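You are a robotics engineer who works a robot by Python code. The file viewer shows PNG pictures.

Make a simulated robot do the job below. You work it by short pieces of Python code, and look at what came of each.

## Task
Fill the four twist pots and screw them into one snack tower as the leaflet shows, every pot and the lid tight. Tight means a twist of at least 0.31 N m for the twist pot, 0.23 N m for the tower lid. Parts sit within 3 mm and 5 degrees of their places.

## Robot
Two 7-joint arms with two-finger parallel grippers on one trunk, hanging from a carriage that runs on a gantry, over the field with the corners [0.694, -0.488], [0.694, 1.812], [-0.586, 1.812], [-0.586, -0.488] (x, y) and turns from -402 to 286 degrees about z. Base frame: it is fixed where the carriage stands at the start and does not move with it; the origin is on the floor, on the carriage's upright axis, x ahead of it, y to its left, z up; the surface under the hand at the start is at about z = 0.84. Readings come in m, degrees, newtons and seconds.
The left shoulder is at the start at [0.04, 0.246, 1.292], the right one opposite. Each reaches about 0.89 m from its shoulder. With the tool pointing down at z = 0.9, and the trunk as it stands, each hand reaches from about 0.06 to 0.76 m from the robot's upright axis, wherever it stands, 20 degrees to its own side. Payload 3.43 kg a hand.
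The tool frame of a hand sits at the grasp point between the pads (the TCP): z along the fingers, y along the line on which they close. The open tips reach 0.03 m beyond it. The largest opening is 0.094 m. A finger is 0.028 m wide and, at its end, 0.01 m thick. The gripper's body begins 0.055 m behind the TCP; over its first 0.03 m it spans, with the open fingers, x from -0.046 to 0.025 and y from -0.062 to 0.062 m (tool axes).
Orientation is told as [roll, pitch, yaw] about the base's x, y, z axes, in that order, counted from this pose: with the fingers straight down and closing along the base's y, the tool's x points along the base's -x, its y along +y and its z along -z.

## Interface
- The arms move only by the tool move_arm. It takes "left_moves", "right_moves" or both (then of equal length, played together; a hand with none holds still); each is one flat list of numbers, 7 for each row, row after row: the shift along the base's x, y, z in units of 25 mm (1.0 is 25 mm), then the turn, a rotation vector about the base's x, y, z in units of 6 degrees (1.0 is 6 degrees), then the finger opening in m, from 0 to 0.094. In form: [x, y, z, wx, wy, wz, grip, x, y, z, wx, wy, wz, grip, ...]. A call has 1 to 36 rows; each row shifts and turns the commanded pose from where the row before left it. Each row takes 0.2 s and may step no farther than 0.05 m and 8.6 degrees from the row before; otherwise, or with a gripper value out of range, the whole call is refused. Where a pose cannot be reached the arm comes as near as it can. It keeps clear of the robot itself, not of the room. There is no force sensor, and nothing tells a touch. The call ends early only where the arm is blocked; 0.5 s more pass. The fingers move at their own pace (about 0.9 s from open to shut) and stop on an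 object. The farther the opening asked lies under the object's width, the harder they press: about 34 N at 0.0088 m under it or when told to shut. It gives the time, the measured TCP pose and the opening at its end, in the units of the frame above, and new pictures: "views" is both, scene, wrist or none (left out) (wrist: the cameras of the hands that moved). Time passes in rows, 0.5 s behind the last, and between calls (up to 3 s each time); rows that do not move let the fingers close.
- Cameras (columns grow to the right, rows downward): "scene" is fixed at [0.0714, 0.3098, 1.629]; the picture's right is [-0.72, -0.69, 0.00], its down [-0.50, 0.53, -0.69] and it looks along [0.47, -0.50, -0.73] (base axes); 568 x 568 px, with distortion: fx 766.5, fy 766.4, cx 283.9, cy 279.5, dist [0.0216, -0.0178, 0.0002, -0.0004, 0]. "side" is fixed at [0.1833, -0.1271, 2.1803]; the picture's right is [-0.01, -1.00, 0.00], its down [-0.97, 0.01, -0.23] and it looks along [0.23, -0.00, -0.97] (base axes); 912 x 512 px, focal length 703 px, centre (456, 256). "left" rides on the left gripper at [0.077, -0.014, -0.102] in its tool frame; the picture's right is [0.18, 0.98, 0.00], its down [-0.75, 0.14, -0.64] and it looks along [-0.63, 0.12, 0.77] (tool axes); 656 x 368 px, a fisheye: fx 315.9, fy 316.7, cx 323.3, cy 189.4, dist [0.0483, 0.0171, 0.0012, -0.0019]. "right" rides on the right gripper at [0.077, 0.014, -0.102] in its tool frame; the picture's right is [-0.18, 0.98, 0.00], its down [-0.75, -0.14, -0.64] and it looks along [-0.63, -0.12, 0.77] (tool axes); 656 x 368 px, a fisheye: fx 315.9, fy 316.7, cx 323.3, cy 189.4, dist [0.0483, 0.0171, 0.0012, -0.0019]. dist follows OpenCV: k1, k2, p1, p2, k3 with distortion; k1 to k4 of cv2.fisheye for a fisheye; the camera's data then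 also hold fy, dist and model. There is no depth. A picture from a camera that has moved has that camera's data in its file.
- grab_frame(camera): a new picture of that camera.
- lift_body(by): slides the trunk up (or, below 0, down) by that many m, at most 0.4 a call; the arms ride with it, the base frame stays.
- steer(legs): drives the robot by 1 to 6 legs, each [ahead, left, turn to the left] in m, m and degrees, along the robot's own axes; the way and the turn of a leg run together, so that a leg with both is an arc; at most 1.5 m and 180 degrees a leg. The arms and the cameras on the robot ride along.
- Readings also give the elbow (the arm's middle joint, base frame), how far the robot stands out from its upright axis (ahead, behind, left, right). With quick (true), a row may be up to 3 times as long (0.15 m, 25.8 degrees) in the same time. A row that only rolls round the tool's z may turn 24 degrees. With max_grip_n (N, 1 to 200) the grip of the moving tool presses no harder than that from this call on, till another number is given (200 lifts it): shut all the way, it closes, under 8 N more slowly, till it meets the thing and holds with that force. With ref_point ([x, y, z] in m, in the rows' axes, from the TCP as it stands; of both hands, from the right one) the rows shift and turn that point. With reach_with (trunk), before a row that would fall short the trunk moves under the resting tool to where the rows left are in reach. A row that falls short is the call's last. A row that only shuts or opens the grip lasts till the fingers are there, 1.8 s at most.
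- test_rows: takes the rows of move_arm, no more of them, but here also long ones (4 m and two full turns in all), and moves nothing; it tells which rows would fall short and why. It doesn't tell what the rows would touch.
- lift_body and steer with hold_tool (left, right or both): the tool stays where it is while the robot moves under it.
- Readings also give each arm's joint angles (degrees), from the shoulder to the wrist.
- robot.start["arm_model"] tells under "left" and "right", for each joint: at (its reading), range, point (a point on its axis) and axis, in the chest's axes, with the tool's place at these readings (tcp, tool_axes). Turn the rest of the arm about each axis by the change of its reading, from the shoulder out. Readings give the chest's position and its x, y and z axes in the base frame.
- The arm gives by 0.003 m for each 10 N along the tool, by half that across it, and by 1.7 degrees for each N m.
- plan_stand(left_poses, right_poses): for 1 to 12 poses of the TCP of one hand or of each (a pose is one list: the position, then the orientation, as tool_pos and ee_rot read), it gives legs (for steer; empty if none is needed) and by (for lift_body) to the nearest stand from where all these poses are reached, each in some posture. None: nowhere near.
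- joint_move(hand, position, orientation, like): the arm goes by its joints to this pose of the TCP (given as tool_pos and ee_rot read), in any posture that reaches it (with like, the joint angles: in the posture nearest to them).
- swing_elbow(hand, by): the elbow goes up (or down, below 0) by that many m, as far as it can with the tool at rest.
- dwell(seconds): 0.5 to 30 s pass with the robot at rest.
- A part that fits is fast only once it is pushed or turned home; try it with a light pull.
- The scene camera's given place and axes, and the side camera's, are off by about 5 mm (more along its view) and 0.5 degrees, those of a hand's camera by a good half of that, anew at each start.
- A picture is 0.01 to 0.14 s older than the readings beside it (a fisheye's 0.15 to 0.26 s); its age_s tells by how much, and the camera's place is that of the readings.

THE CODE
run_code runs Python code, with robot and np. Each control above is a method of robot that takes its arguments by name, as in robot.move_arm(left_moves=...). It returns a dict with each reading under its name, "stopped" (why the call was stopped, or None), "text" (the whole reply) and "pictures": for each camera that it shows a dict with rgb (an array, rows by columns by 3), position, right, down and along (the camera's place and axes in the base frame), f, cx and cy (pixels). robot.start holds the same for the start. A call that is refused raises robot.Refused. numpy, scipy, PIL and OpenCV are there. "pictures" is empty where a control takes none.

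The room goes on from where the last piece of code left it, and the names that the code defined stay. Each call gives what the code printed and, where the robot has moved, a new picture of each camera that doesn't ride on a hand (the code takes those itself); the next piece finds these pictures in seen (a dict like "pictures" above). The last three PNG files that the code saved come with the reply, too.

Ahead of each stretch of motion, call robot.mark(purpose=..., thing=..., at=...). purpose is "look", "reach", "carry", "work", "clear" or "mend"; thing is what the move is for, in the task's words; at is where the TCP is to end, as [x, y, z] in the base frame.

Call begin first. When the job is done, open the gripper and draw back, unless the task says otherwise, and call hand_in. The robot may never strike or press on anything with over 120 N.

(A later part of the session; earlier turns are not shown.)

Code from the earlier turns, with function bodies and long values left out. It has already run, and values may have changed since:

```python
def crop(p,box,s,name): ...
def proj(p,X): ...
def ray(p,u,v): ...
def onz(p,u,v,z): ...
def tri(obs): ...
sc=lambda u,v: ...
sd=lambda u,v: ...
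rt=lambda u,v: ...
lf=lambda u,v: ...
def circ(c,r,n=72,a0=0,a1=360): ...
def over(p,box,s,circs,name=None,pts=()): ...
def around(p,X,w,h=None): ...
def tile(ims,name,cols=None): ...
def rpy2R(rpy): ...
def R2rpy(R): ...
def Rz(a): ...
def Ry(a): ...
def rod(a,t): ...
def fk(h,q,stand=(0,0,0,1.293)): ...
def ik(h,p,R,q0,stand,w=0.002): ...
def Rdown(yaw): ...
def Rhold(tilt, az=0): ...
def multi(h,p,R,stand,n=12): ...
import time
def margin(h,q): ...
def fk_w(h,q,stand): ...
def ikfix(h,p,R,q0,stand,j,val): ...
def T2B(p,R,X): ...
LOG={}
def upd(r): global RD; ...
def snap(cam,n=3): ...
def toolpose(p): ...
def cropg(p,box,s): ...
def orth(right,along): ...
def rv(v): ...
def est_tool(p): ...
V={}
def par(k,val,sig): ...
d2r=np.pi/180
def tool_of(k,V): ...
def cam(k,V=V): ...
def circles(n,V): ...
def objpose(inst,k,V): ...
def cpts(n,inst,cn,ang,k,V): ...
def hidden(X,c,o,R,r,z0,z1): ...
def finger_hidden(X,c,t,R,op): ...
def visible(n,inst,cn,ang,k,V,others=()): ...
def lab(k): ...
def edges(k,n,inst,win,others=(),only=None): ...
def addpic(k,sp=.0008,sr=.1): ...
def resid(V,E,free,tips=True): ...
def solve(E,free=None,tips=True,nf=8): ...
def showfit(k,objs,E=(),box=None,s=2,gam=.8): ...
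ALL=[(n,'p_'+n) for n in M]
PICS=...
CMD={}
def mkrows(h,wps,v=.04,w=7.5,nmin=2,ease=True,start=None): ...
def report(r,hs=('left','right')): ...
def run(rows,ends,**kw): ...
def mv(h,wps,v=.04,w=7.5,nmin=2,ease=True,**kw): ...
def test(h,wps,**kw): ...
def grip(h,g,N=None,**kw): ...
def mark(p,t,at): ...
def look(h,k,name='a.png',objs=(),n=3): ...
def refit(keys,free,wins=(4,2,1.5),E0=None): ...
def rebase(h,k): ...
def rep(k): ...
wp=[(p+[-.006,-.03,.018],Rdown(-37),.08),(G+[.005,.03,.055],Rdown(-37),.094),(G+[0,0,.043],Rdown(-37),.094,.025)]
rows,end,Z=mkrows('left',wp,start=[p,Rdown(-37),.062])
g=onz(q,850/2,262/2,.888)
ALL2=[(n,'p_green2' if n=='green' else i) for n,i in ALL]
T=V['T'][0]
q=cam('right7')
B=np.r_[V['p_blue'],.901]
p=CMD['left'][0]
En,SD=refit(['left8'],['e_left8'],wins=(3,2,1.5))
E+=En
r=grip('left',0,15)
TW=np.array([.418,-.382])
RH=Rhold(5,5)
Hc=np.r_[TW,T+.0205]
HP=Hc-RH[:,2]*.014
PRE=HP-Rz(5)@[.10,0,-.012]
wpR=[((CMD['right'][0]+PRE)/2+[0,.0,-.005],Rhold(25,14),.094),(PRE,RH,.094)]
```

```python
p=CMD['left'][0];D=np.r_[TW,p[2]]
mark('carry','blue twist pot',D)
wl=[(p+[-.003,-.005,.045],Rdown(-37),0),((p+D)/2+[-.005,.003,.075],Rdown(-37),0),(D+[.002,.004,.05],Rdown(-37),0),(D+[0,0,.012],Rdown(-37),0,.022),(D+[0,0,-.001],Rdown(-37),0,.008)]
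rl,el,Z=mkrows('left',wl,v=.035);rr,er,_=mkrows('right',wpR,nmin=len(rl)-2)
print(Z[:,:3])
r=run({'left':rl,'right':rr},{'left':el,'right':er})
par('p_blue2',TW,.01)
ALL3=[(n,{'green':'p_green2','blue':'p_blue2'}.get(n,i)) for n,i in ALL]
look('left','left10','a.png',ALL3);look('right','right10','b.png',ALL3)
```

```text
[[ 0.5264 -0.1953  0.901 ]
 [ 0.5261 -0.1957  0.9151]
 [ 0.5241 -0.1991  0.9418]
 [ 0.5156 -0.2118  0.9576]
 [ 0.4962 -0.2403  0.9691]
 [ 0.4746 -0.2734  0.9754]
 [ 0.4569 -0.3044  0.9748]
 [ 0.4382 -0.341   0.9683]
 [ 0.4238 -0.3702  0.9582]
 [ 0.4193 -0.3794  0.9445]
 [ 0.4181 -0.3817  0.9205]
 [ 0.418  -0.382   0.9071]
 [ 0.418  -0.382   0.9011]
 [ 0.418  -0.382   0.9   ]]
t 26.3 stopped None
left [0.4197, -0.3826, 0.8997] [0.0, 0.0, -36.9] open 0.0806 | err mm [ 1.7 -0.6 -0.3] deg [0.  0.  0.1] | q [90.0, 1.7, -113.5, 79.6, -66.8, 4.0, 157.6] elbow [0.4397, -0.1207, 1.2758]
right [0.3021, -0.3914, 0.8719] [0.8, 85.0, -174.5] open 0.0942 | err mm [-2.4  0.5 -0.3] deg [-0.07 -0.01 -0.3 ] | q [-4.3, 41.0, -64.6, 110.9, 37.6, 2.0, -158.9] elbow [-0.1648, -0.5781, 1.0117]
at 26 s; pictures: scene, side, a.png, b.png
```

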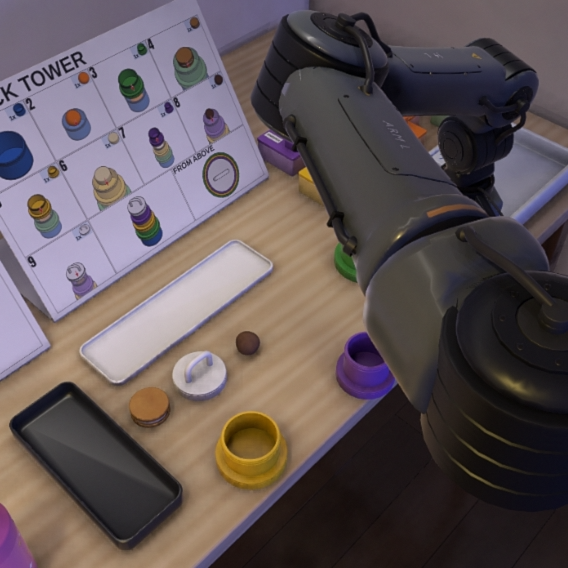

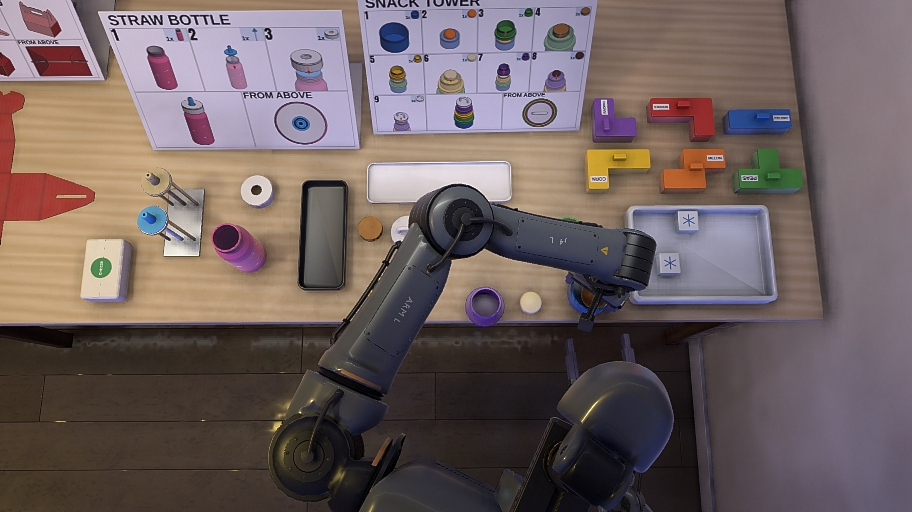

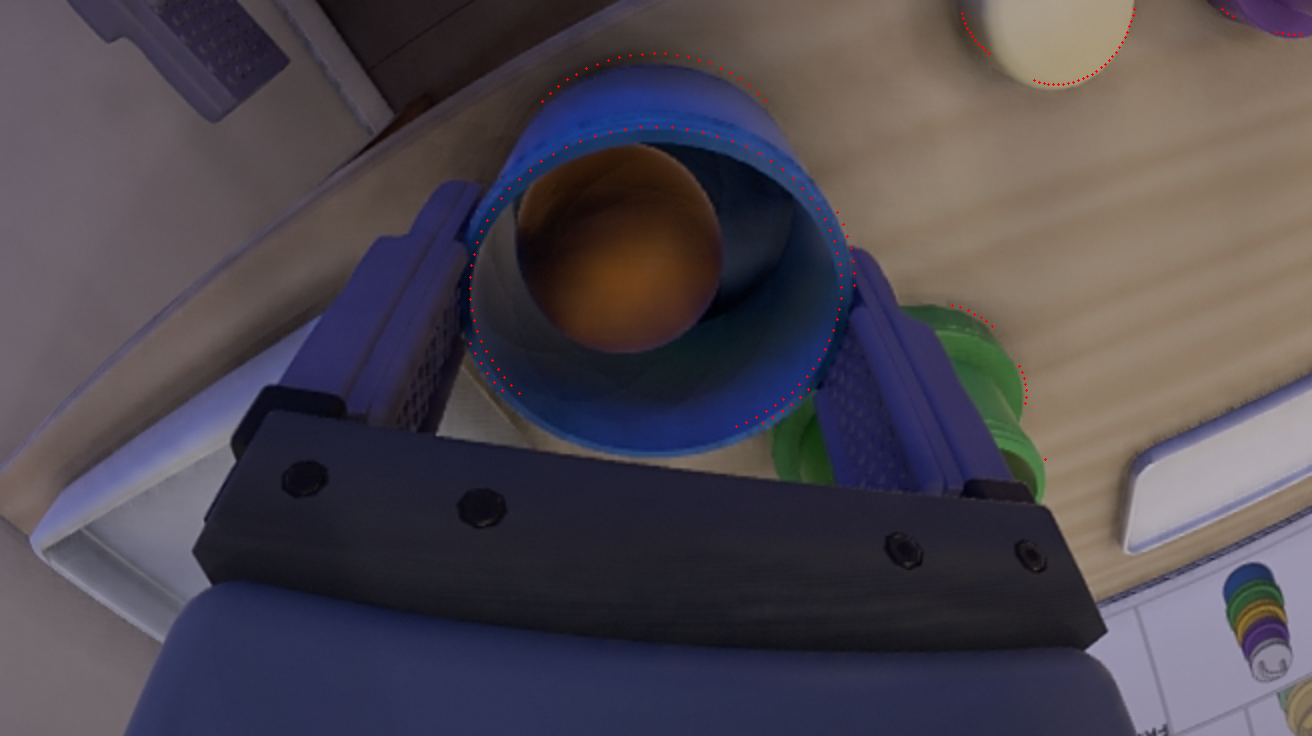

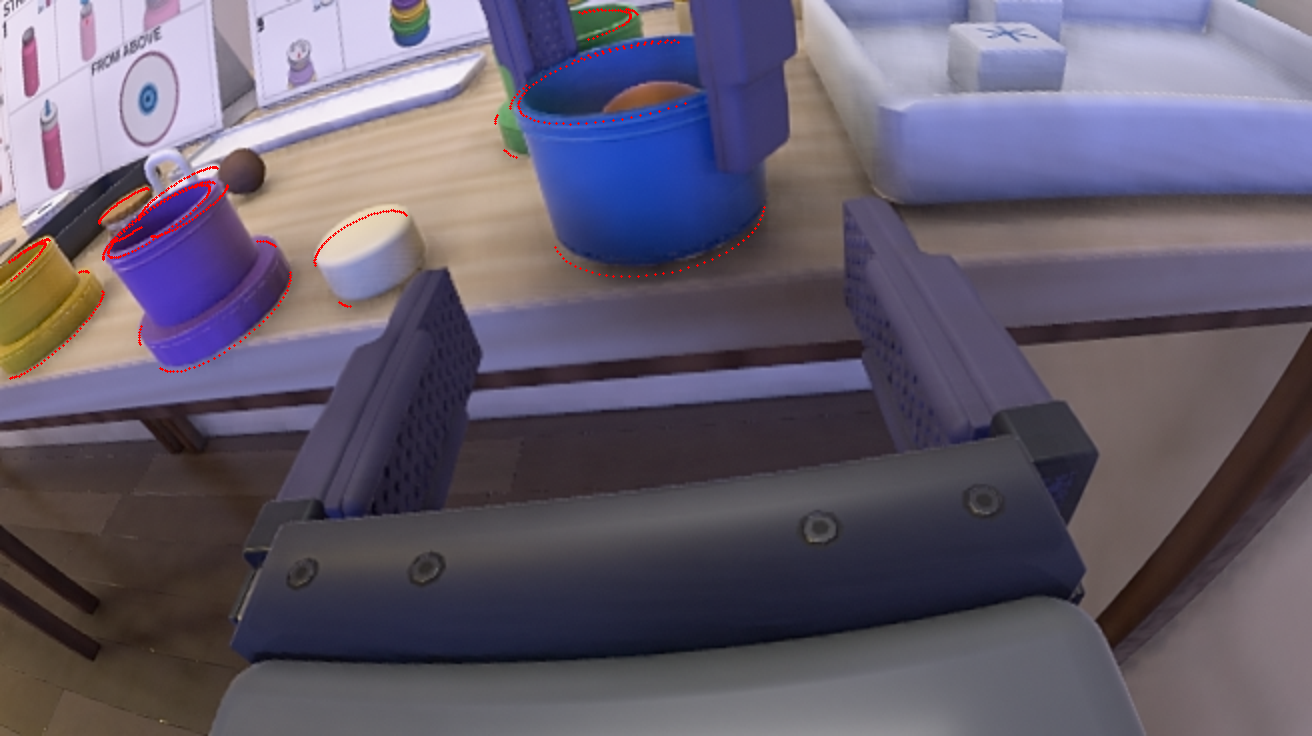

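```python
par('p_blue2',[.4205,-.3835,.001],[.01,.01,.003])
PICS['left10']=[o for o in ALL3 if o[0] in('blue','cheese','green')]
PICS['right10']=[o for o in ALL3 if o[0] in('blue','cheese','purple','yellow')]
En,SD=refit(['left10','right10'],['p_blue2','e_left10','e_right10'],wins=(6,3,2))
E+=En
t0=time.time();SD=solve(E,nf=5);print(time.time()-t0)
for k in V: print(k,V[k],SD[k])
rep('left10');rep('right10')
showfit('left10',ALL3,En).save('a.png');showfit('right10',ALL3,En,(0,0,450,200),3).save('b.png');showfit('right10',[],[],(230,0,420,160),7).save('c.png')
```

```text
29.14460301399231
scene [ 0.002   0.0022  0.0019 -0.0023  0.0027 -0.0009] [0.0017 0.0015 0.0018 0.0015 0.0019 0.0015]
side [-0.0002  0.001   0.004  -0.0004 -0.0005  0.0014] [0.0031 0.0031 0.0021 0.0023 0.0024 0.0015]
left [-0.0058 -0.0003  0.0026  0.0018 -0.0005  0.0045] [0.0003 0.0003 0.0005 0.0014 0.0018 0.0014]
right [-0.0002 -0.0003  0.001  -0.0027  0.0005 -0.0031] [0.0003 0.0003 0.0006 0.0013 0.0016 0.0013]
T [0.8396] [0.0006]
pad [0.0135 0.0285] [0.0001 0.0005]
d_blue [0.0405 0.0378 0.0529 0.0405 0.    ] [0.0001 0.0001 0.0002 0.0001 0.002 ]
d_green [0.0367 0.0337 0.0499 0.0452 0.0132] [0.0002 0.0001 0.0003 0.0002 0.0008]
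d_yellow [0.0328 0.0296 0.0464 0.0411 0.0146] [0.0002 0.0001 0.0003 0.0002 0.0007]
d_purple [0.0282 0.0257 0.0524 0.0374 0.0134] [0.0002 0.0001 0.0002 0.0001 0.0005]
d_lid [ 0.0334  0.03    0.0139  0.0335 -0.    ] [0.0002 0.002  0.0005 0.0003 0.002 ]
d_bis [0.0235 0.02   0.0168 0.0238 0.    ] [0.0003 0.002  0.0007 0.0003 0.002 ]
d_cheese [ 0.0202  0.02    0.0184  0.0194 -0.    ] [0.0002 0.002  0.0003 0.0003 0.002 ]
p_blue [ 0.527 -0.196] [0.0004 0.0003]
p_green [ 0.4873 -0.3826] [0.0004 0.0004]
p_yellow [0.4173 0.0007] [0.0005 0.0005]
p_purple [ 0.3962 -0.1817] [0.0004 0.0003]
p_lid [ 0.5433 -0.0328] [0.0005 0.0005]
p_bis [0.5514 0.0411] [0.0006 0.0006]
p_cheese [ 0.4026 -0.2697] [0.0004 0.0003]
s_orange [ 0.6475 -0.0859  0.8641  0.024 ] [0.0008 0.0006 0.0016 0.01  ]
s_choc [ 0.5321 -0.1069  0.8546  0.015 ] [0.0006 0.0005 0.0011 0.01  ]
e_left0 [-0.      0.     -0.      0.0001  0.     -0.    ] [0.0007 0.0007 0.0008 0.0016 0.0016 0.0017]
e_left2 [-0.0003  0.0002  0.      0.0004  0.0004  0.0002] [0.0008 0.0008 0.0008 0.0017 0.0017 0.0017]
e_right0 [ 0.0006  0.     -0.0001 -0.0003 -0.0007  0.0004] [0.0005 0.0005 0.0005 0.0014 0.0015 0.0011]
e_right1 [ 0.0005 -0.0019 -0.0001 -0.0008  0.0005 -0.0016] [0.0004 0.0005 0.0005 0.0014 0.0015 0.0011]
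e_right2 [ 0.0009  0.0008  0.0004  0.0005 -0.0015  0.0015] [0.0005 0.0005 0.0006 0.0013 0.0016 0.0012]
e_left3 [-0.0006  0.0008  0.0002  0.0002  0.0001 -0.0014] [0.0004 0.0005 0.0005 0.0016 0.0016 0.0016]
e_left4 [ 0. -0. -0. -0. -0.  0.] [0.0008 0.0008 0.0008 0.0017 0.0017 0.0017]
e_left5 [ 0.0004  0.0001 -0.0004 -0.0007  0.0002 -0.0003] [0.0003 0.0004 0.0004 0.0013 0.0015 0.0012]
e_left6 [ 0. -0. -0. -0. -0.  0.] [0.0008 0.0008 0.0008 0.0017 0.0017 0.0017]
e_left7 [-0.0003 -0.0003 -0.0005 -0.0003  0.0004  0.0001] [0.0005 0.0004 0.0005 0.0015 0.0016 0.0016]
e_right7 [ 0. -0. -0. -0.  0. -0.] [0.0008 0.0008 0.0008 0.0017 0.0017 0.0017]
p_green2 [ 0.5254 -0.3396] [0.0005 0.0004]
e_left8 [-0.0007 -0.0004  0.0005 -0.0001 -0.0004  0.0005] [0.0003 0.0003 0.0004 0.0014 0.0016 0.0014]
e_left9 [0. 0. 0. 0. 0. 0.] [0.0008 0.0008 0.0008 0.0017 0.0017 0.0017]
p_blue2 [ 0.4206 -0.383   0.0003] [0.0005 0.0004 0.0004]
e_left10 [ 0.0002  0.0005  0.0001  0.0006 -0.0002  0.0002] [0.0005 0.0004 0.0005 0.0016 0.0016 0.0016]
e_right10 [-0.0008 -0.     -0.0005  0.0004  0.0002 -0.0008] [0.0006 0.0005 0.0005 0.0012 0.0015 0.0013]
left10 fit [ 0.4196 -0.3826  0.8993] [  0.    -0.02 -36.93] fit-cmd [ 1.6 -0.6 -0.7] read-cmd [ 1.4 -1.1 -0.8]
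right10 fit [ 0.3021 -0.3922  0.8716] [   0.52   84.99 -174.85] fit-cmd [-2.4 -0.2 -0.7] read-cmd [-1.6 -0.2 -0.1]
at 26 s; pictures: a.png, b.png, c.png
```

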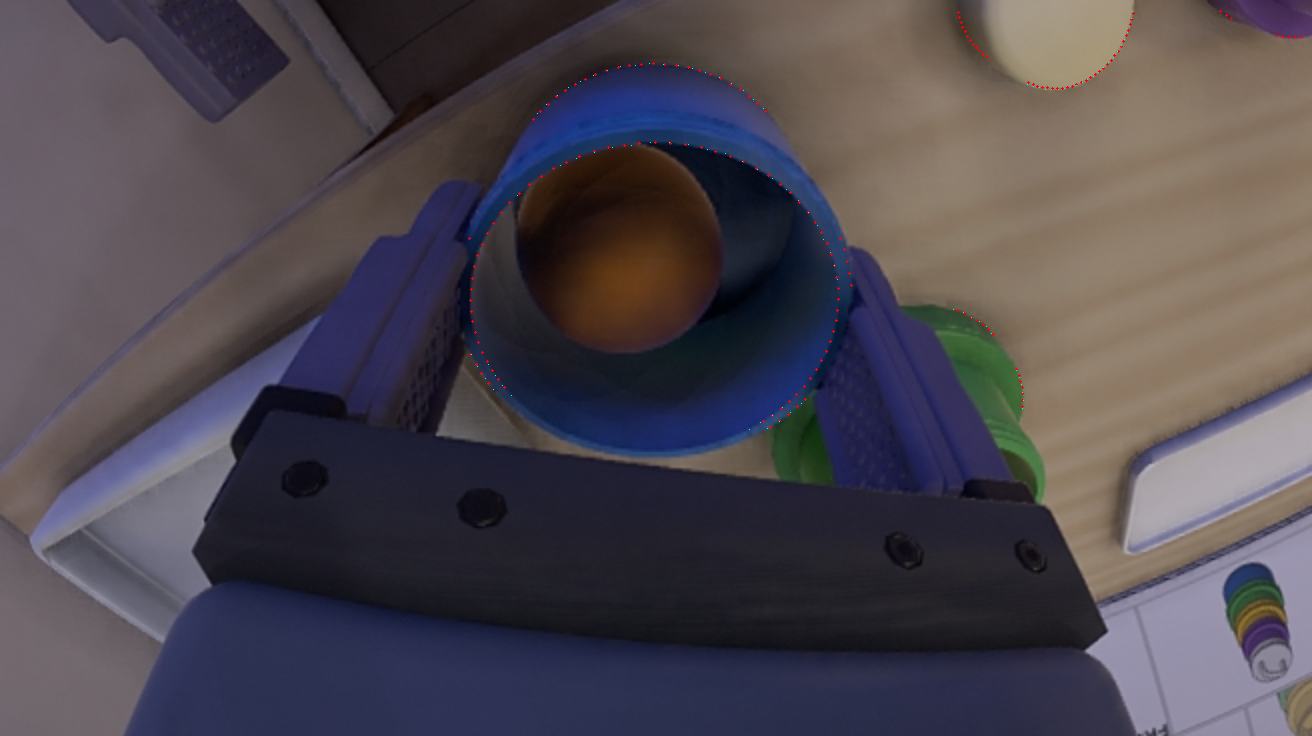

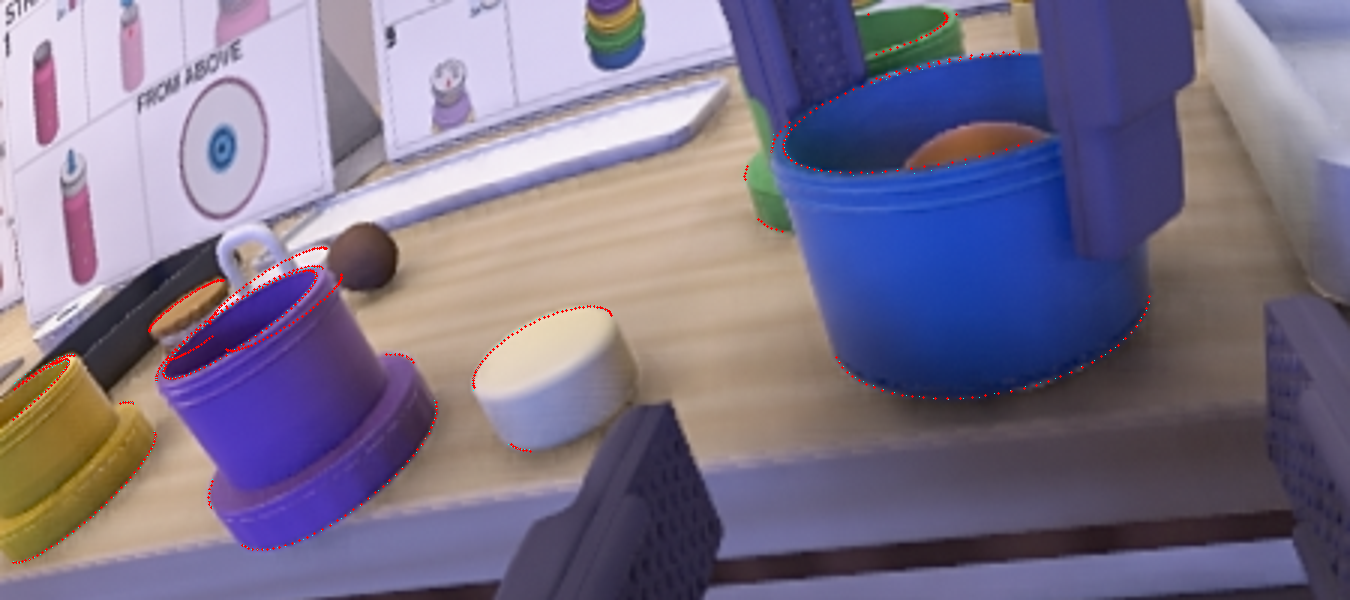

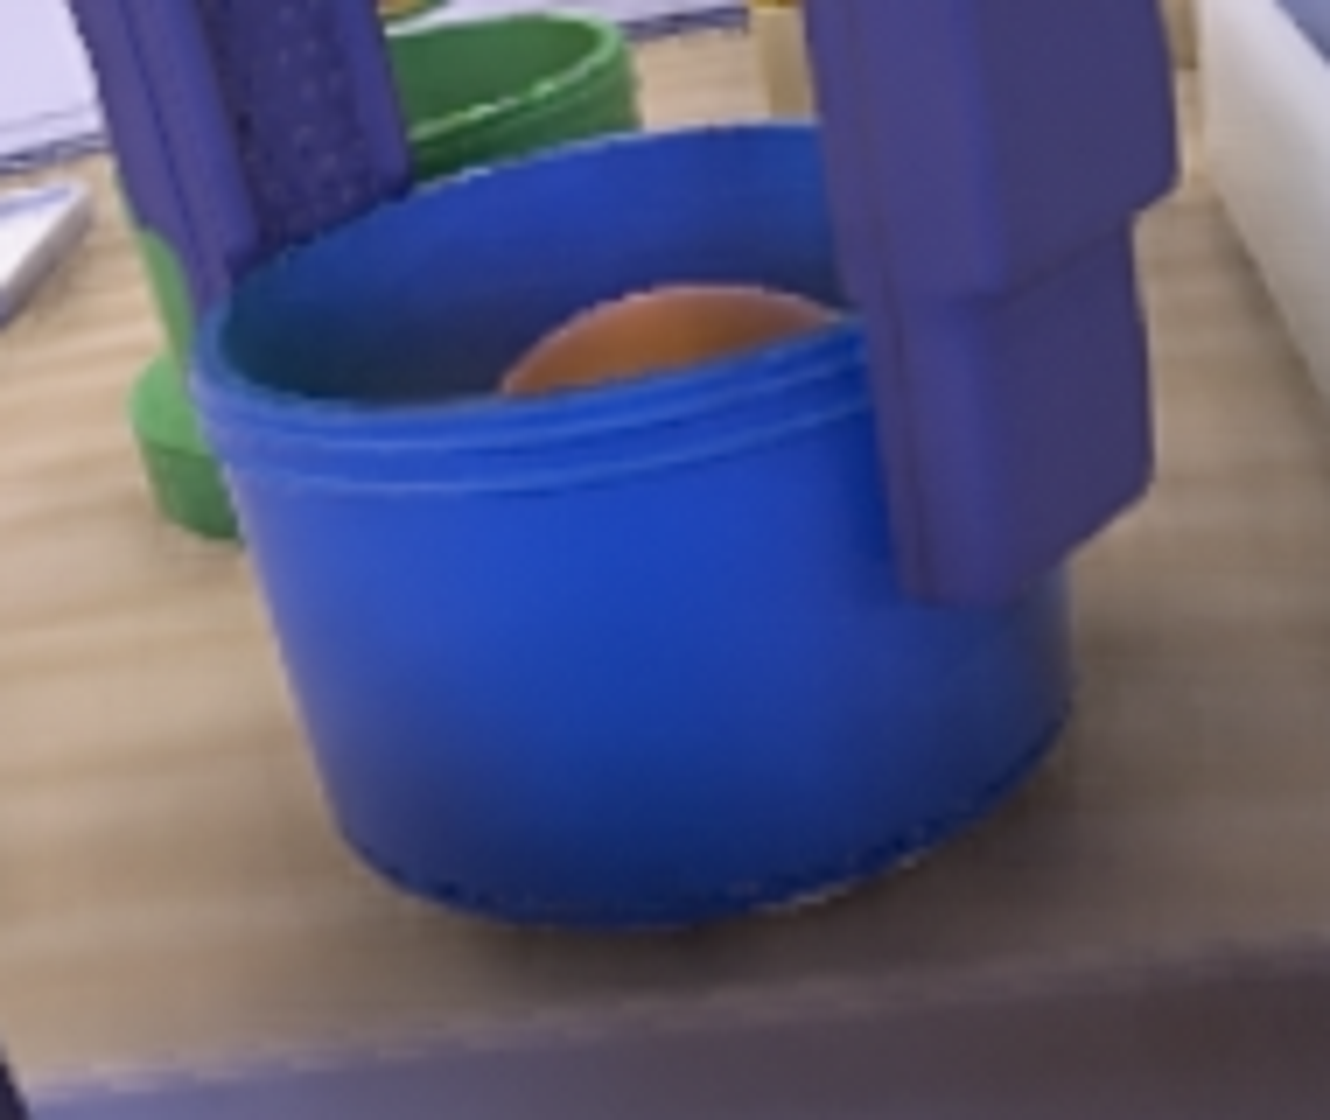

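```python
T=V['T'][0];TW=V['p_blue2'][:2].copy()
mark('clear','blue twist pot',CMD['left'][0])
r=grip('left',.094)
CMD['left'][0]=CMD['left'][0]+[.001,-.0003,0];CMD['right'][0]=CMD['right'][0]+[-.0015,-.0002,-.0005]
p=CMD['left'][0];G=np.r_[V['p_green2'],T+.0499-.021+.029]
mark('reach','green twist pot (left hand), blue twist pot to hold it (right hand)',G)
rl,el,Z=mkrows('left',[(p+[0,0,.028],Rdown(-37),.094,.02),(p+[.025,.01,.052],Rdown(-37),.094),(G+[-.02,-.008,.052],Rdown(-37),.094),(G+[0,0,.036],Rdown(-37),.094,.02)],v=.03)
Hc=np.r_[TW,T+.0205];HP=Hc-RH[:,2]*.015
rr,er,Z2=mkrows('right',[(HP-Rz(5)@[.05,0,-.005],RH,.094),(HP,RH,.094,.017)],v=.025)
rr=np.r_[[[0,0,0,0,0,0,.094]]*2,rr];print(Z[:,:3],Z2[:,:3])
r=run({'left':rl,'right':rr},{'left':el,'right':er})
par('p_blue2',TW,.005)
look('left','left11','a.png',ALL3);look('right','right11','b.png',ALL3)
```

```text
t 27.2 stopped None
left [0.4196, -0.3825, 0.8994] [0.0, 0.0, -36.9] open 0.0941 | err mm [ 1.6 -0.5 -0.6] deg [0.  0.  0.1] | q [89.9, 1.7, -113.5, 79.6, -66.8, 4.0, 157.6] elbow [0.4397, -0.1207, 1.2758]
[[ 0.419  -0.3823  0.9   ]
 [ 0.419  -0.3823  0.9068]
 [ 0.419  -0.3823  0.9225]
 [ 0.4306 -0.3777  0.9454]
 [ 0.4566 -0.3672  0.9519]
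 [ 0.4865 -0.3552  0.9509]
 [ 0.5095 -0.3459  0.9485]
 [ 0.5215 -0.3411  0.939 ]
 [ 0.5254 -0.3396  0.9335]] [[ 0.303  -0.3921  0.8717]
 [ 0.3123 -0.3916  0.8708]
 [ 0.3325 -0.3903  0.8688]
 [ 0.3545 -0.3888  0.8665]
 [ 0.3733 -0.3873  0.8647]
 [ 0.39   -0.3859  0.863 ]
 [ 0.4014 -0.3848  0.8618]
 [ 0.4057 -0.3843  0.8614]]
t 29.4 stopped None
left [0.5269, -0.3415, 0.9318] [0.0, 0.0, -36.9] open 0.0941 | err mm [ 1.5 -1.9 -1.7] deg [0.  0.  0.1] | q [94.2, 8.8, -116.5, 72.1, -66.5, 11.7, 143.5] elbow [0.4598, -0.0792, 1.3059]
right [0.4075, -0.3861, 0.8625] [0.8, 85.0, -174.3] open 0.0942 | err mm [ 1.8 -1.8  1.1] deg [-0.07 -0.01 -0.1 ] | q [7.2, 29.3, -63.4, 97.2, 30.8, -1.6, -155.2] elbow [-0.0843, -0.5505, 0.9883]
at 29 s; pictures: scene, side, a.png, b.png
```

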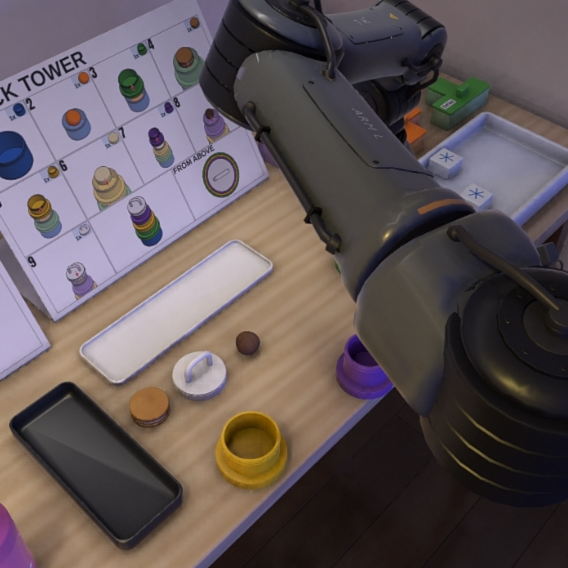

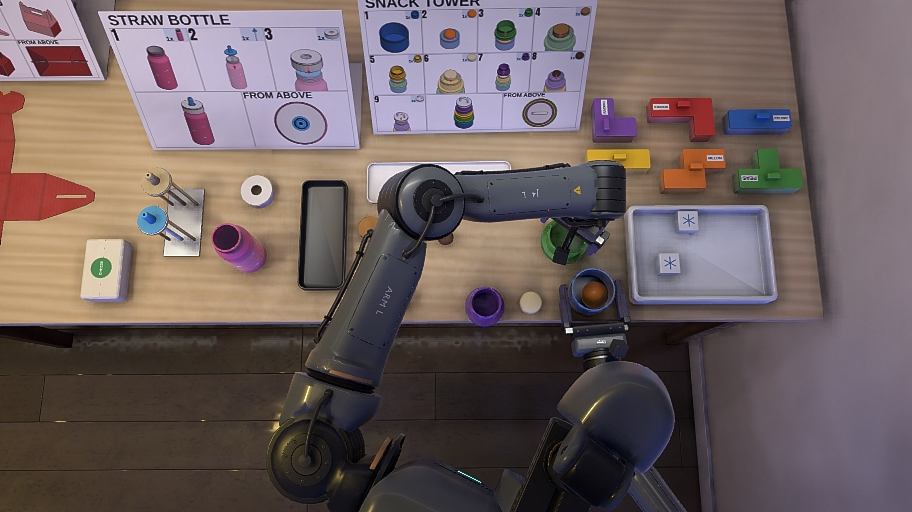

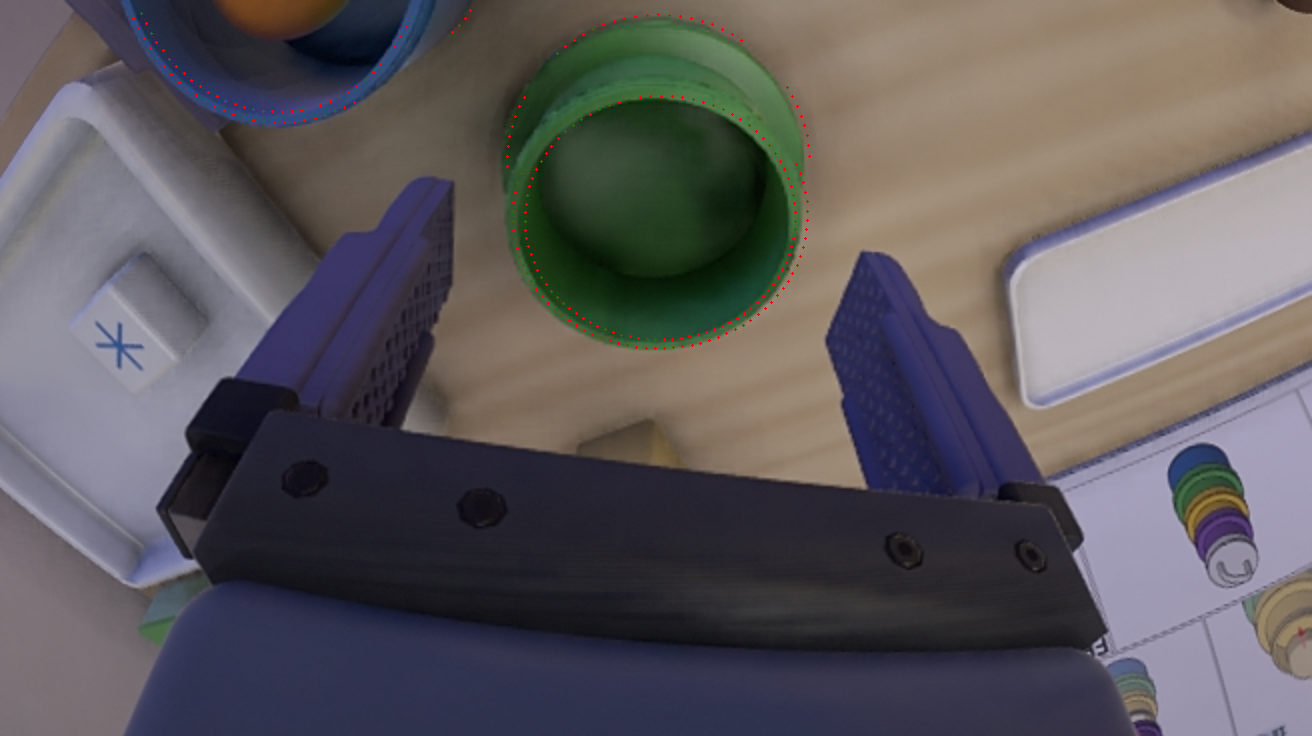

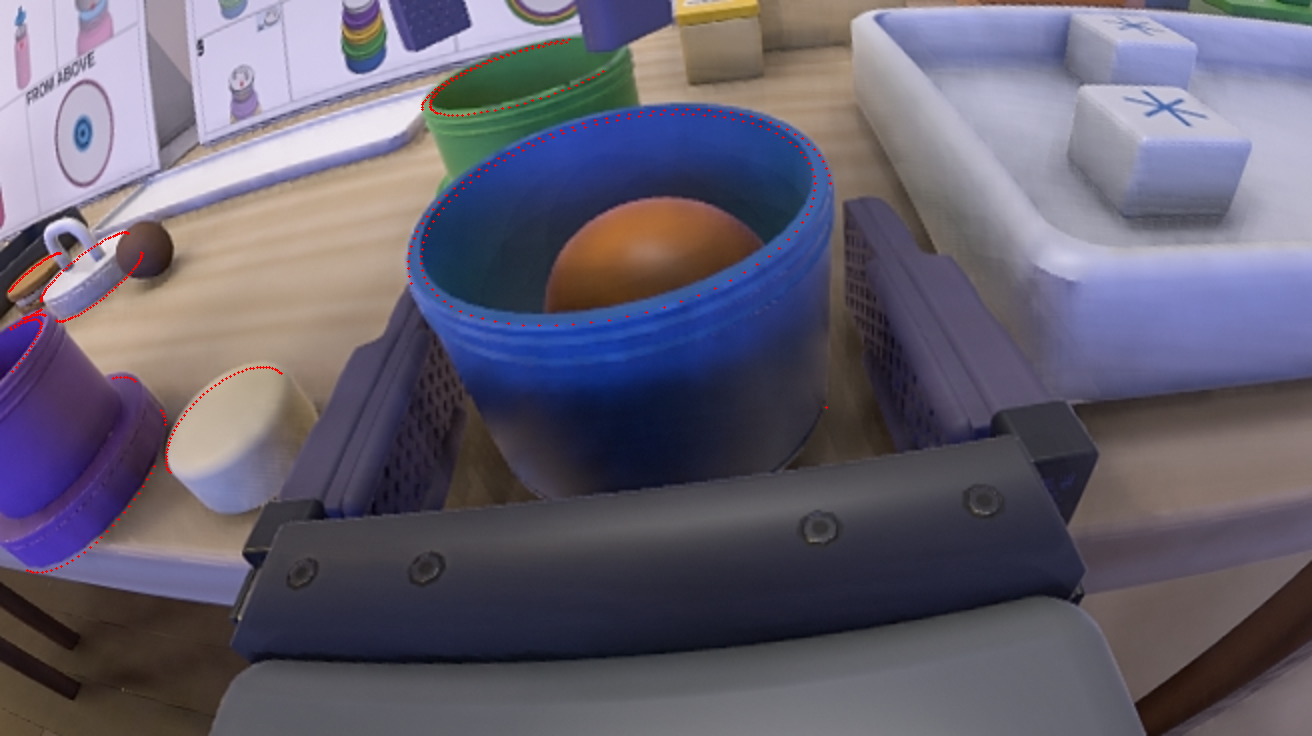

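```python
PICS['left11']=[o for o in ALL3 if o[0] in('blue','green')]
PICS['right11']=[o for o in ALL3 if o[0] in('blue','cheese','purple','green')]
En,SD=refit(['left11','right11'],['p_blue2','p_green2','e_left11','e_right11','e_left10','e_right10','e_left7'],wins=(4,2.5,1.5),E0=[e for e in E if e[0] in('left10','right10','left7')])
E+=En
for k in SD: print(k,V[k],SD[k])
rep('left11');rep('right11')
t,R=tool_of('right11',V);print('blue axis in R tool',R.T@(np.r_[V['p_blue2'],T+.02]-t),'axes',R)
t,R=tool_of('left11',V);print('green in L tool',R.T@(np.r_[V['p_green2'],T+.05]-t))
showfit('left11',ALL3,En).save('a.png');showfit('right11',ALL3,En).save('b.png')
```

```text
p_blue2 [ 0.4207 -0.3829] [0.0002 0.0002]
p_green2 [ 0.5255 -0.3396] [0.0002 0.0002]
e_left11 [ 0.0003  0.0017 -0.0003  0.0004  0.0002 -0.0002] [0.0002 0.0002 0.0002 0.0016 0.0015 0.0014]
e_right11 [-0.0013 -0.0001 -0.0011  0.0017  0.0012  0.0002] [0.0002 0.0002 0.0001 0.0008 0.001  0.0011]
e_left10 [ 0.0003  0.0006 -0.0001  0.0006 -0.0003 -0.0001] [0.0002 0.0002 0.0002 0.0014 0.0015 0.0013]
e_right10 [-0.0008  0.     -0.0007  0.0009  0.0004 -0.001 ] [0.0003 0.0003 0.0002 0.0007 0.0014 0.0011]
e_left7 [-0.0003 -0.0004 -0.0005 -0.0003  0.0004  0.0004] [0.0003 0.0002 0.0003 0.0014 0.0016 0.0013]
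left11 fit [ 0.527  -0.3404  0.9312] [  0.03   0.05 -36.96] fit-cmd [ 1.5 -0.8 -2.3] read-cmd [ 1.2 -2.6 -1.9]
right11 fit [ 0.4062 -0.3857  0.8613] [  -0.5    84.97 -175.63] fit-cmd [ 0.5 -1.5 -0.1] read-cmd [ 1.8 -1.4  1.1]
blue axis in R tool [-0.0004 -0.0016  0.0148] axes [[ 0.0873  0.0848  0.9926]
 [ 0.0067 -0.9964  0.0845]
 [ 0.9962 -0.0008 -0.0876]]
green in L tool [ 0.0016 -0.0002  0.0416]
at 29 s; pictures: a.png, b.png
```

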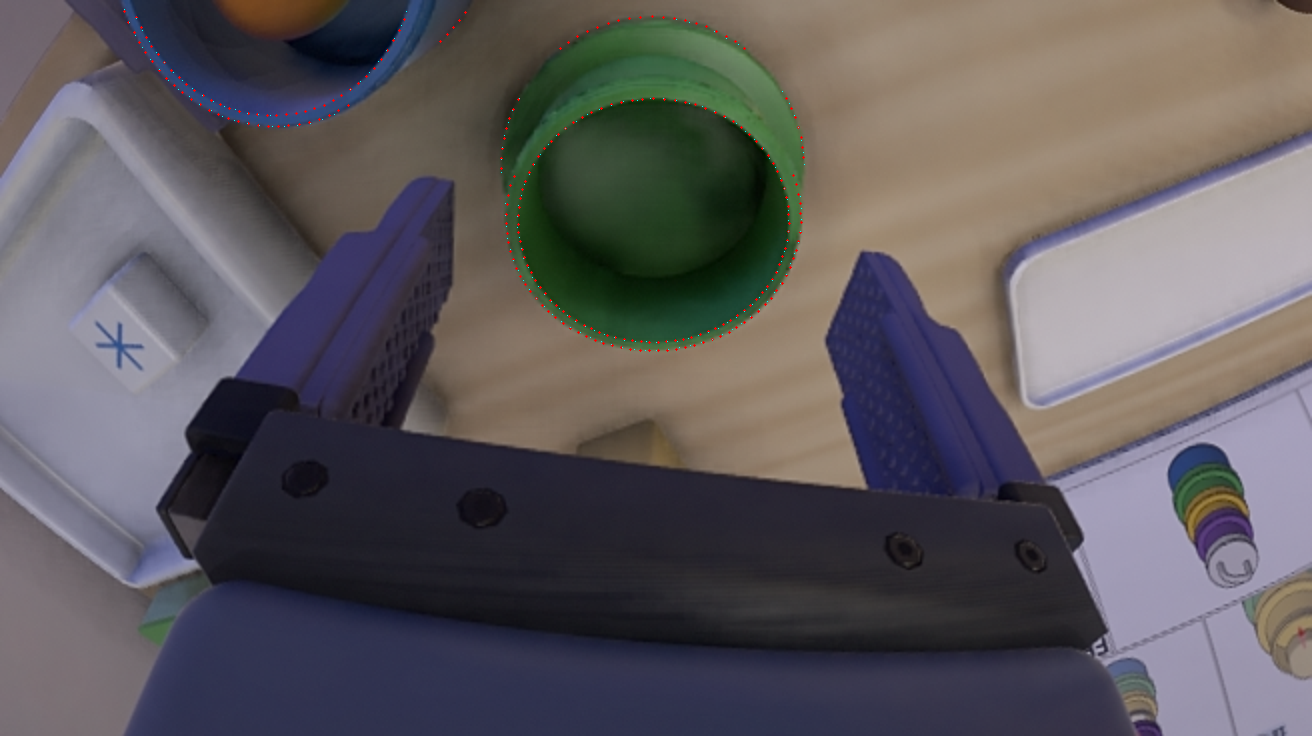

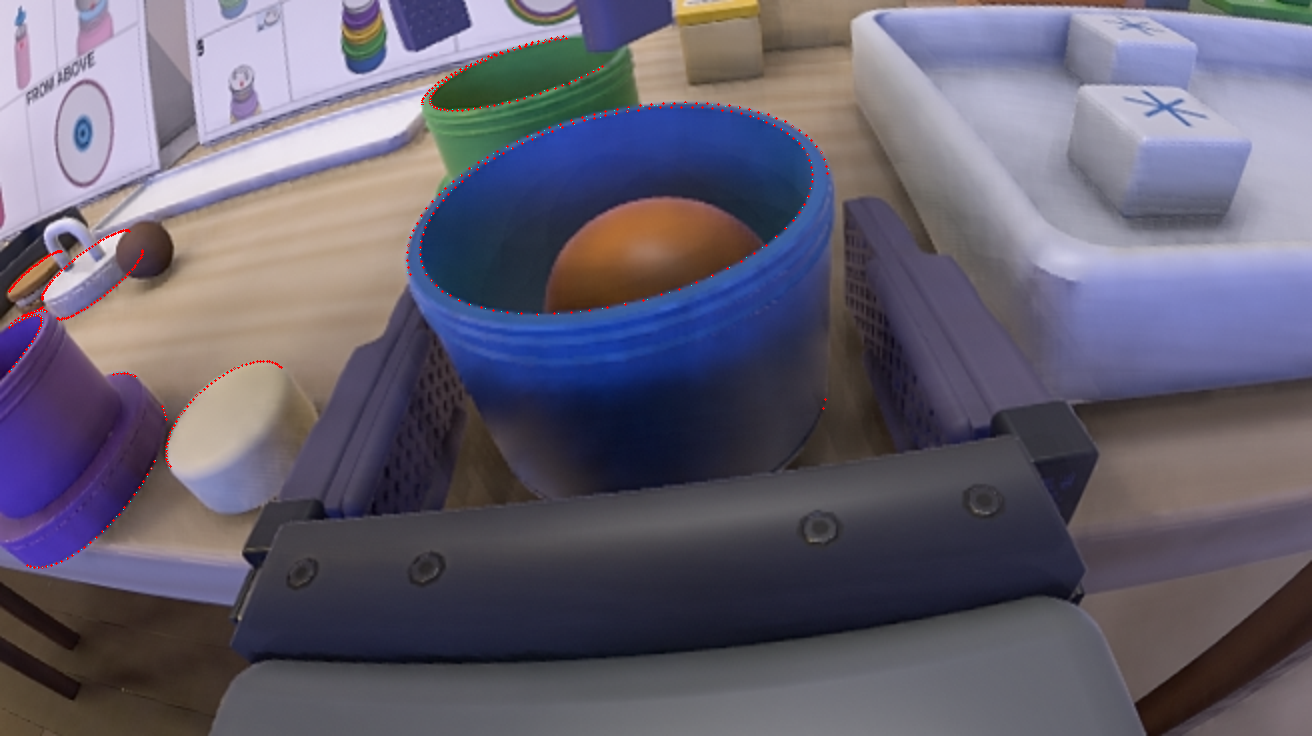

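```python
rebase('left','left11');rebase('right','right11')
G=np.r_[V['p_green2'],.8985]
rl,el,Z=mkrows('left',[(G,Rdown(-37),.088)],v=.015)
rr=np.array([[0,0,0,0,0,0,0.]]*len(rl))
r=run({'left':rl,'right':rr},{'left':el,'right':[CMD['right'][0],CMD['right'][1],0]},max_grip_n=30)
r=grip('left',0,12);report(r)
look('left','left12','a.png',ALL3);look('right','right12','b.png',ALL3)
```

```text
t 31.3 stopped None
left [0.525, -0.3391, 0.9009] [0.0, 0.1, -36.9] open 0.0931 | err mm [-0.5  0.5  2.4] deg [0.06 0.08 0.1 ] | q [90.8, 8.1, -117.3, 70.0, -64.5, 9.7, 142.7] elbow [0.4607, -0.0873, 1.2857]
right [0.4074, -0.3862, 0.8624] [1.0, 85.0, -174.2] open 0.0815 | err mm [ 1.2 -0.5  1.1] deg [-0.09 -0.01 -0.2 ] | q [7.2, 29.3, -63.4, 97.2, 30.8, -1.7, -155.2] elbow [-0.0843, -0.5505, 0.9883]
t 32.8 stopped None
left [0.525, -0.3391, 0.901] [0.0, 0.1, -36.9] open 0.073 | err mm [-0.5  0.5  2.5] deg [0.06 0.08 0.1 ] | q [90.7, 8.1, -117.3, 70.0, -64.5, 9.7, 142.7] elbow [0.4607, -0.0873, 1.2857]
t 32.8 stopped None
left [0.525, -0.3391, 0.901] [0.0, 0.1, -36.9] open 0.073 | err mm [-0.5  0.5  2.5] deg [0.06 0.08 0.1 ] | q [90.7, 8.1, -117.3, 70.0, -64.5, 9.7, 142.7] elbow [0.4607, -0.0873, 1.2857]
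right [0.4074, -0.3862, 0.8624] [1.0, 85.0, -174.2] open 0.0814 | err mm [ 1.2 -0.5  1.1] deg [-0.09 -0.01 -0.2 ] | q [7.2, 29.3, -63.4, 97.2, 30.8, -1.7, -155.2] elbow [-0.0843, -0.5505, 0.9883]
at 33 s; pictures: scene, side, a.png, b.png
```

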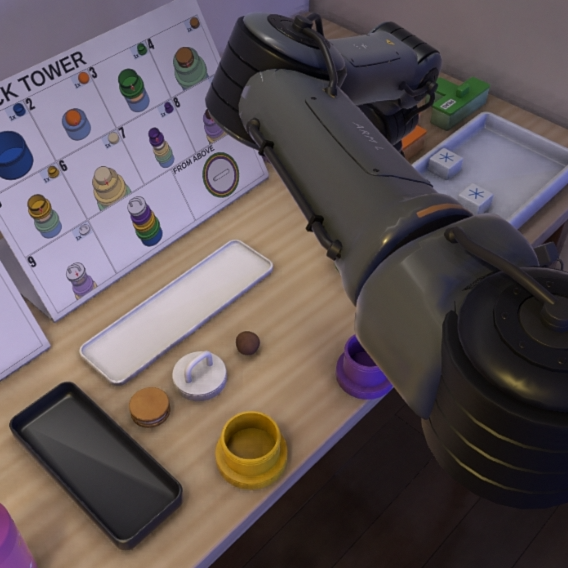

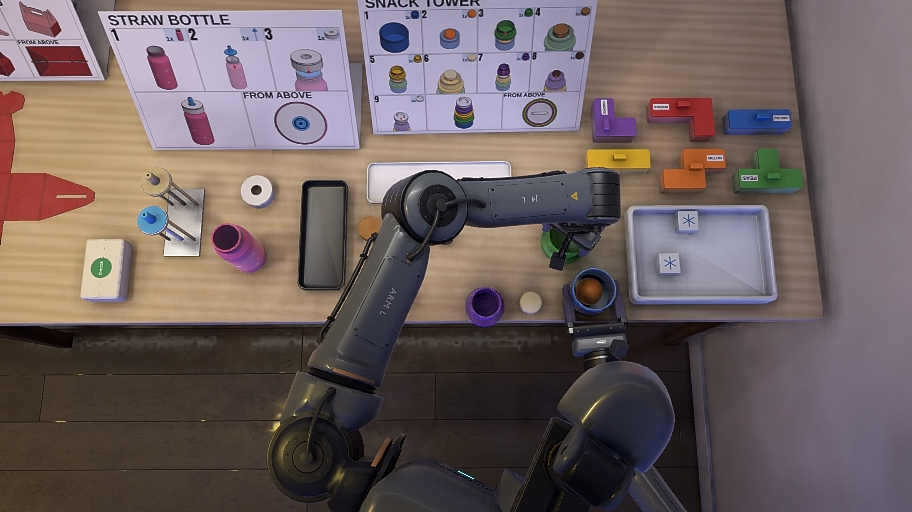

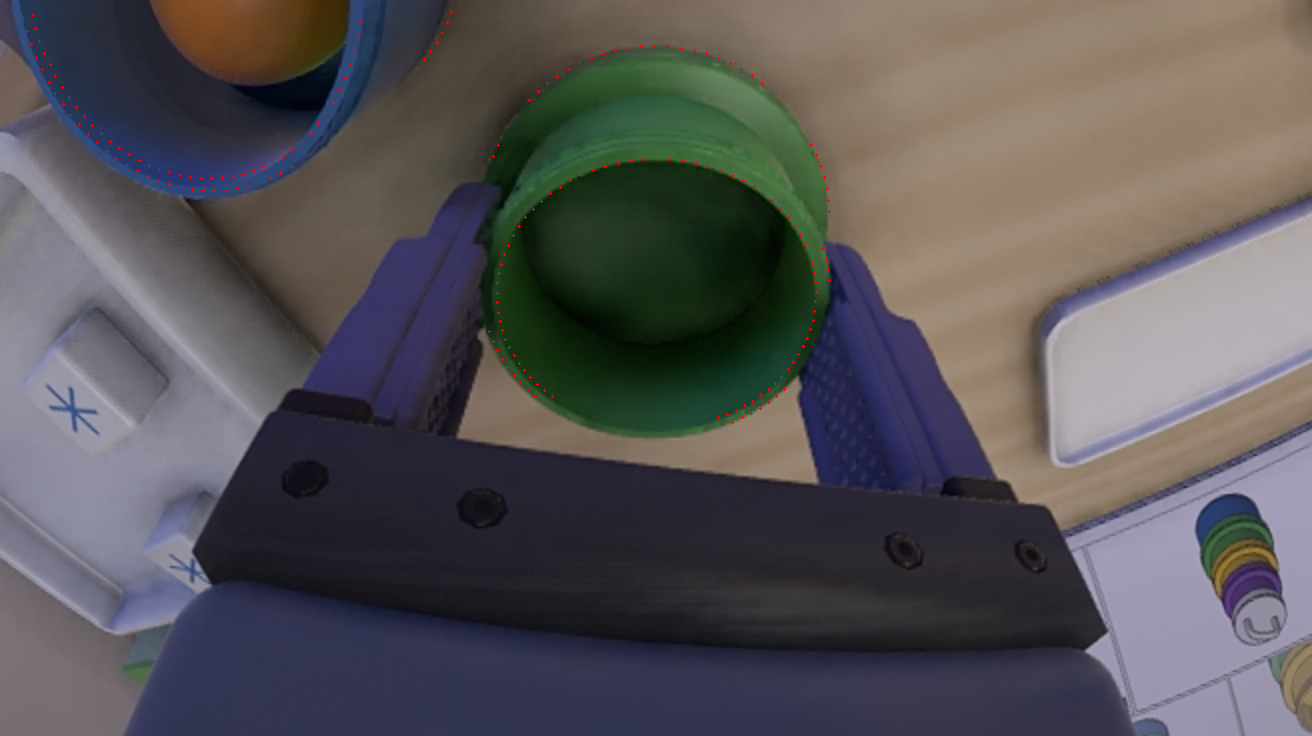

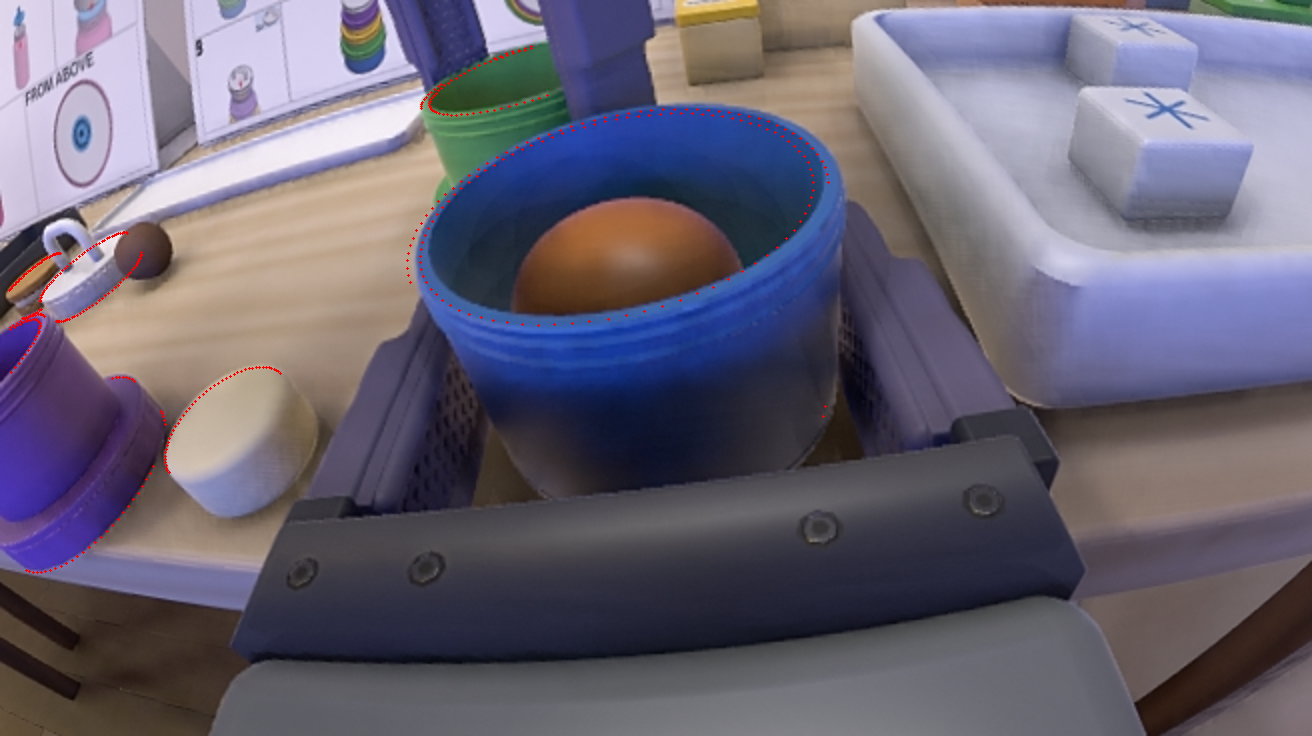

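```python
par('p_blue3',V['p_blue2']+[0,-.0016],.005);par('h_green',[0,0,.061,0,0],[.003,.003,.003,1*d2r,1*d2r])
OB=[('blue','p_blue3'),('green','h_green')]
PICS['left12']=OB;PICS['right12']=[('blue','p_blue3'),('cheese','p_cheese'),('purple','p_purple')]
En,SD=refit(['left12','right12'],['p_blue3','h_green','e_left12','e_right12'],wins=(4,2.5,1.5));E+=En
for k in SD: print(k,V[k],SD[k])
rep('left12');rep('right12')
t,R=tool_of('left12',V);print('green base',objpose('h_green','left12',V)[0])
TW=V['p_blue3'].copy();HB=V['d_blue'][2]
CMD['left'][0]=CMD['left'][0]+[-.0003,.0003,.0012]
p=CMD['left'][0];Y0=-32
D=np.r_[TW,T+HB+.009+V['h_green'][2]]-Rdown(Y0)@np.r_[V['h_green'][:2],0]
mark('carry','green twist pot',D-[0,0,.017])
wl=[(p+[0,0,.04],Rdown(-37),0,.025),(p+[-.02,-.008,.075],Rdown(-36),0),(D+[.02,.008,.016],Rdown(Y0),0),(D,Rdown(Y0),0,.013)]
print(mkrows('left',wl,v=.03)[2][:,:3])
r=mv('left',wl,v=.03)
look('left','left13','a.png',OB);look('right','right13','b.png',OB[:1])
```

```text
p_blue3 [ 0.4209 -0.3848] [0.0003 0.0003]
h_green [-0.0014  0.0002  0.0597  0.0011 -0.0023] [0.0002 0.0002 0.0003 0.0053 0.0036]
e_left12 [ 0.0001  0.0007 -0.0007  0.0002 -0.0003 -0.0003] [0.0004 0.0005 0.0004 0.0017 0.0017 0.0017]
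e_right12 [-0.0005  0.0002 -0.0008  0.0018  0.0002 -0.    ] [0.0003 0.0003 0.0001 0.0009 0.0014 0.0014]
left12 fit [ 0.5241 -0.3387  0.8996] [ -0.01   0.07 -36.96] fit-cmd [-1.4  0.9  1.1] read-cmd [-1.5  0.2  1.7]
right12 fit [ 0.4069 -0.3856  0.8615] [  -0.34   85.01 -175.55] fit-cmd [0.7 0.1 0.2] read-cmd [ 1.3 -0.1  1.1]
green base [ 0.5253 -0.3393  0.8399]
[[ 0.5252 -0.3393  0.8997]
 [ 0.5252 -0.3393  0.9085]
 [ 0.5252 -0.3393  0.9289]
 [ 0.52   -0.3413  0.958 ]
 [ 0.5002 -0.3494  0.9752]
 [ 0.4693 -0.3631  0.9766]
 [ 0.4416 -0.3754  0.9772]
 [ 0.4279 -0.381   0.9733]
 [ 0.4208 -0.3838  0.9653]
 [ 0.4196 -0.3842  0.9612]]
t 35.1 stopped None
left [0.4166, -0.3853, 0.961] [0.1, 0.0, -32.0] open 0.073 | err mm [-3.  -1.1 -0.2] deg [ 0.08 -0.05 -0.  ] | q [94.8, 3.0, -109.2, 83.4, -71.8, 6.9, 164.4] elbow [0.4455, -0.1159, 1.3119]
at 35 s; pictures: scene, side, a.png, b.png
```

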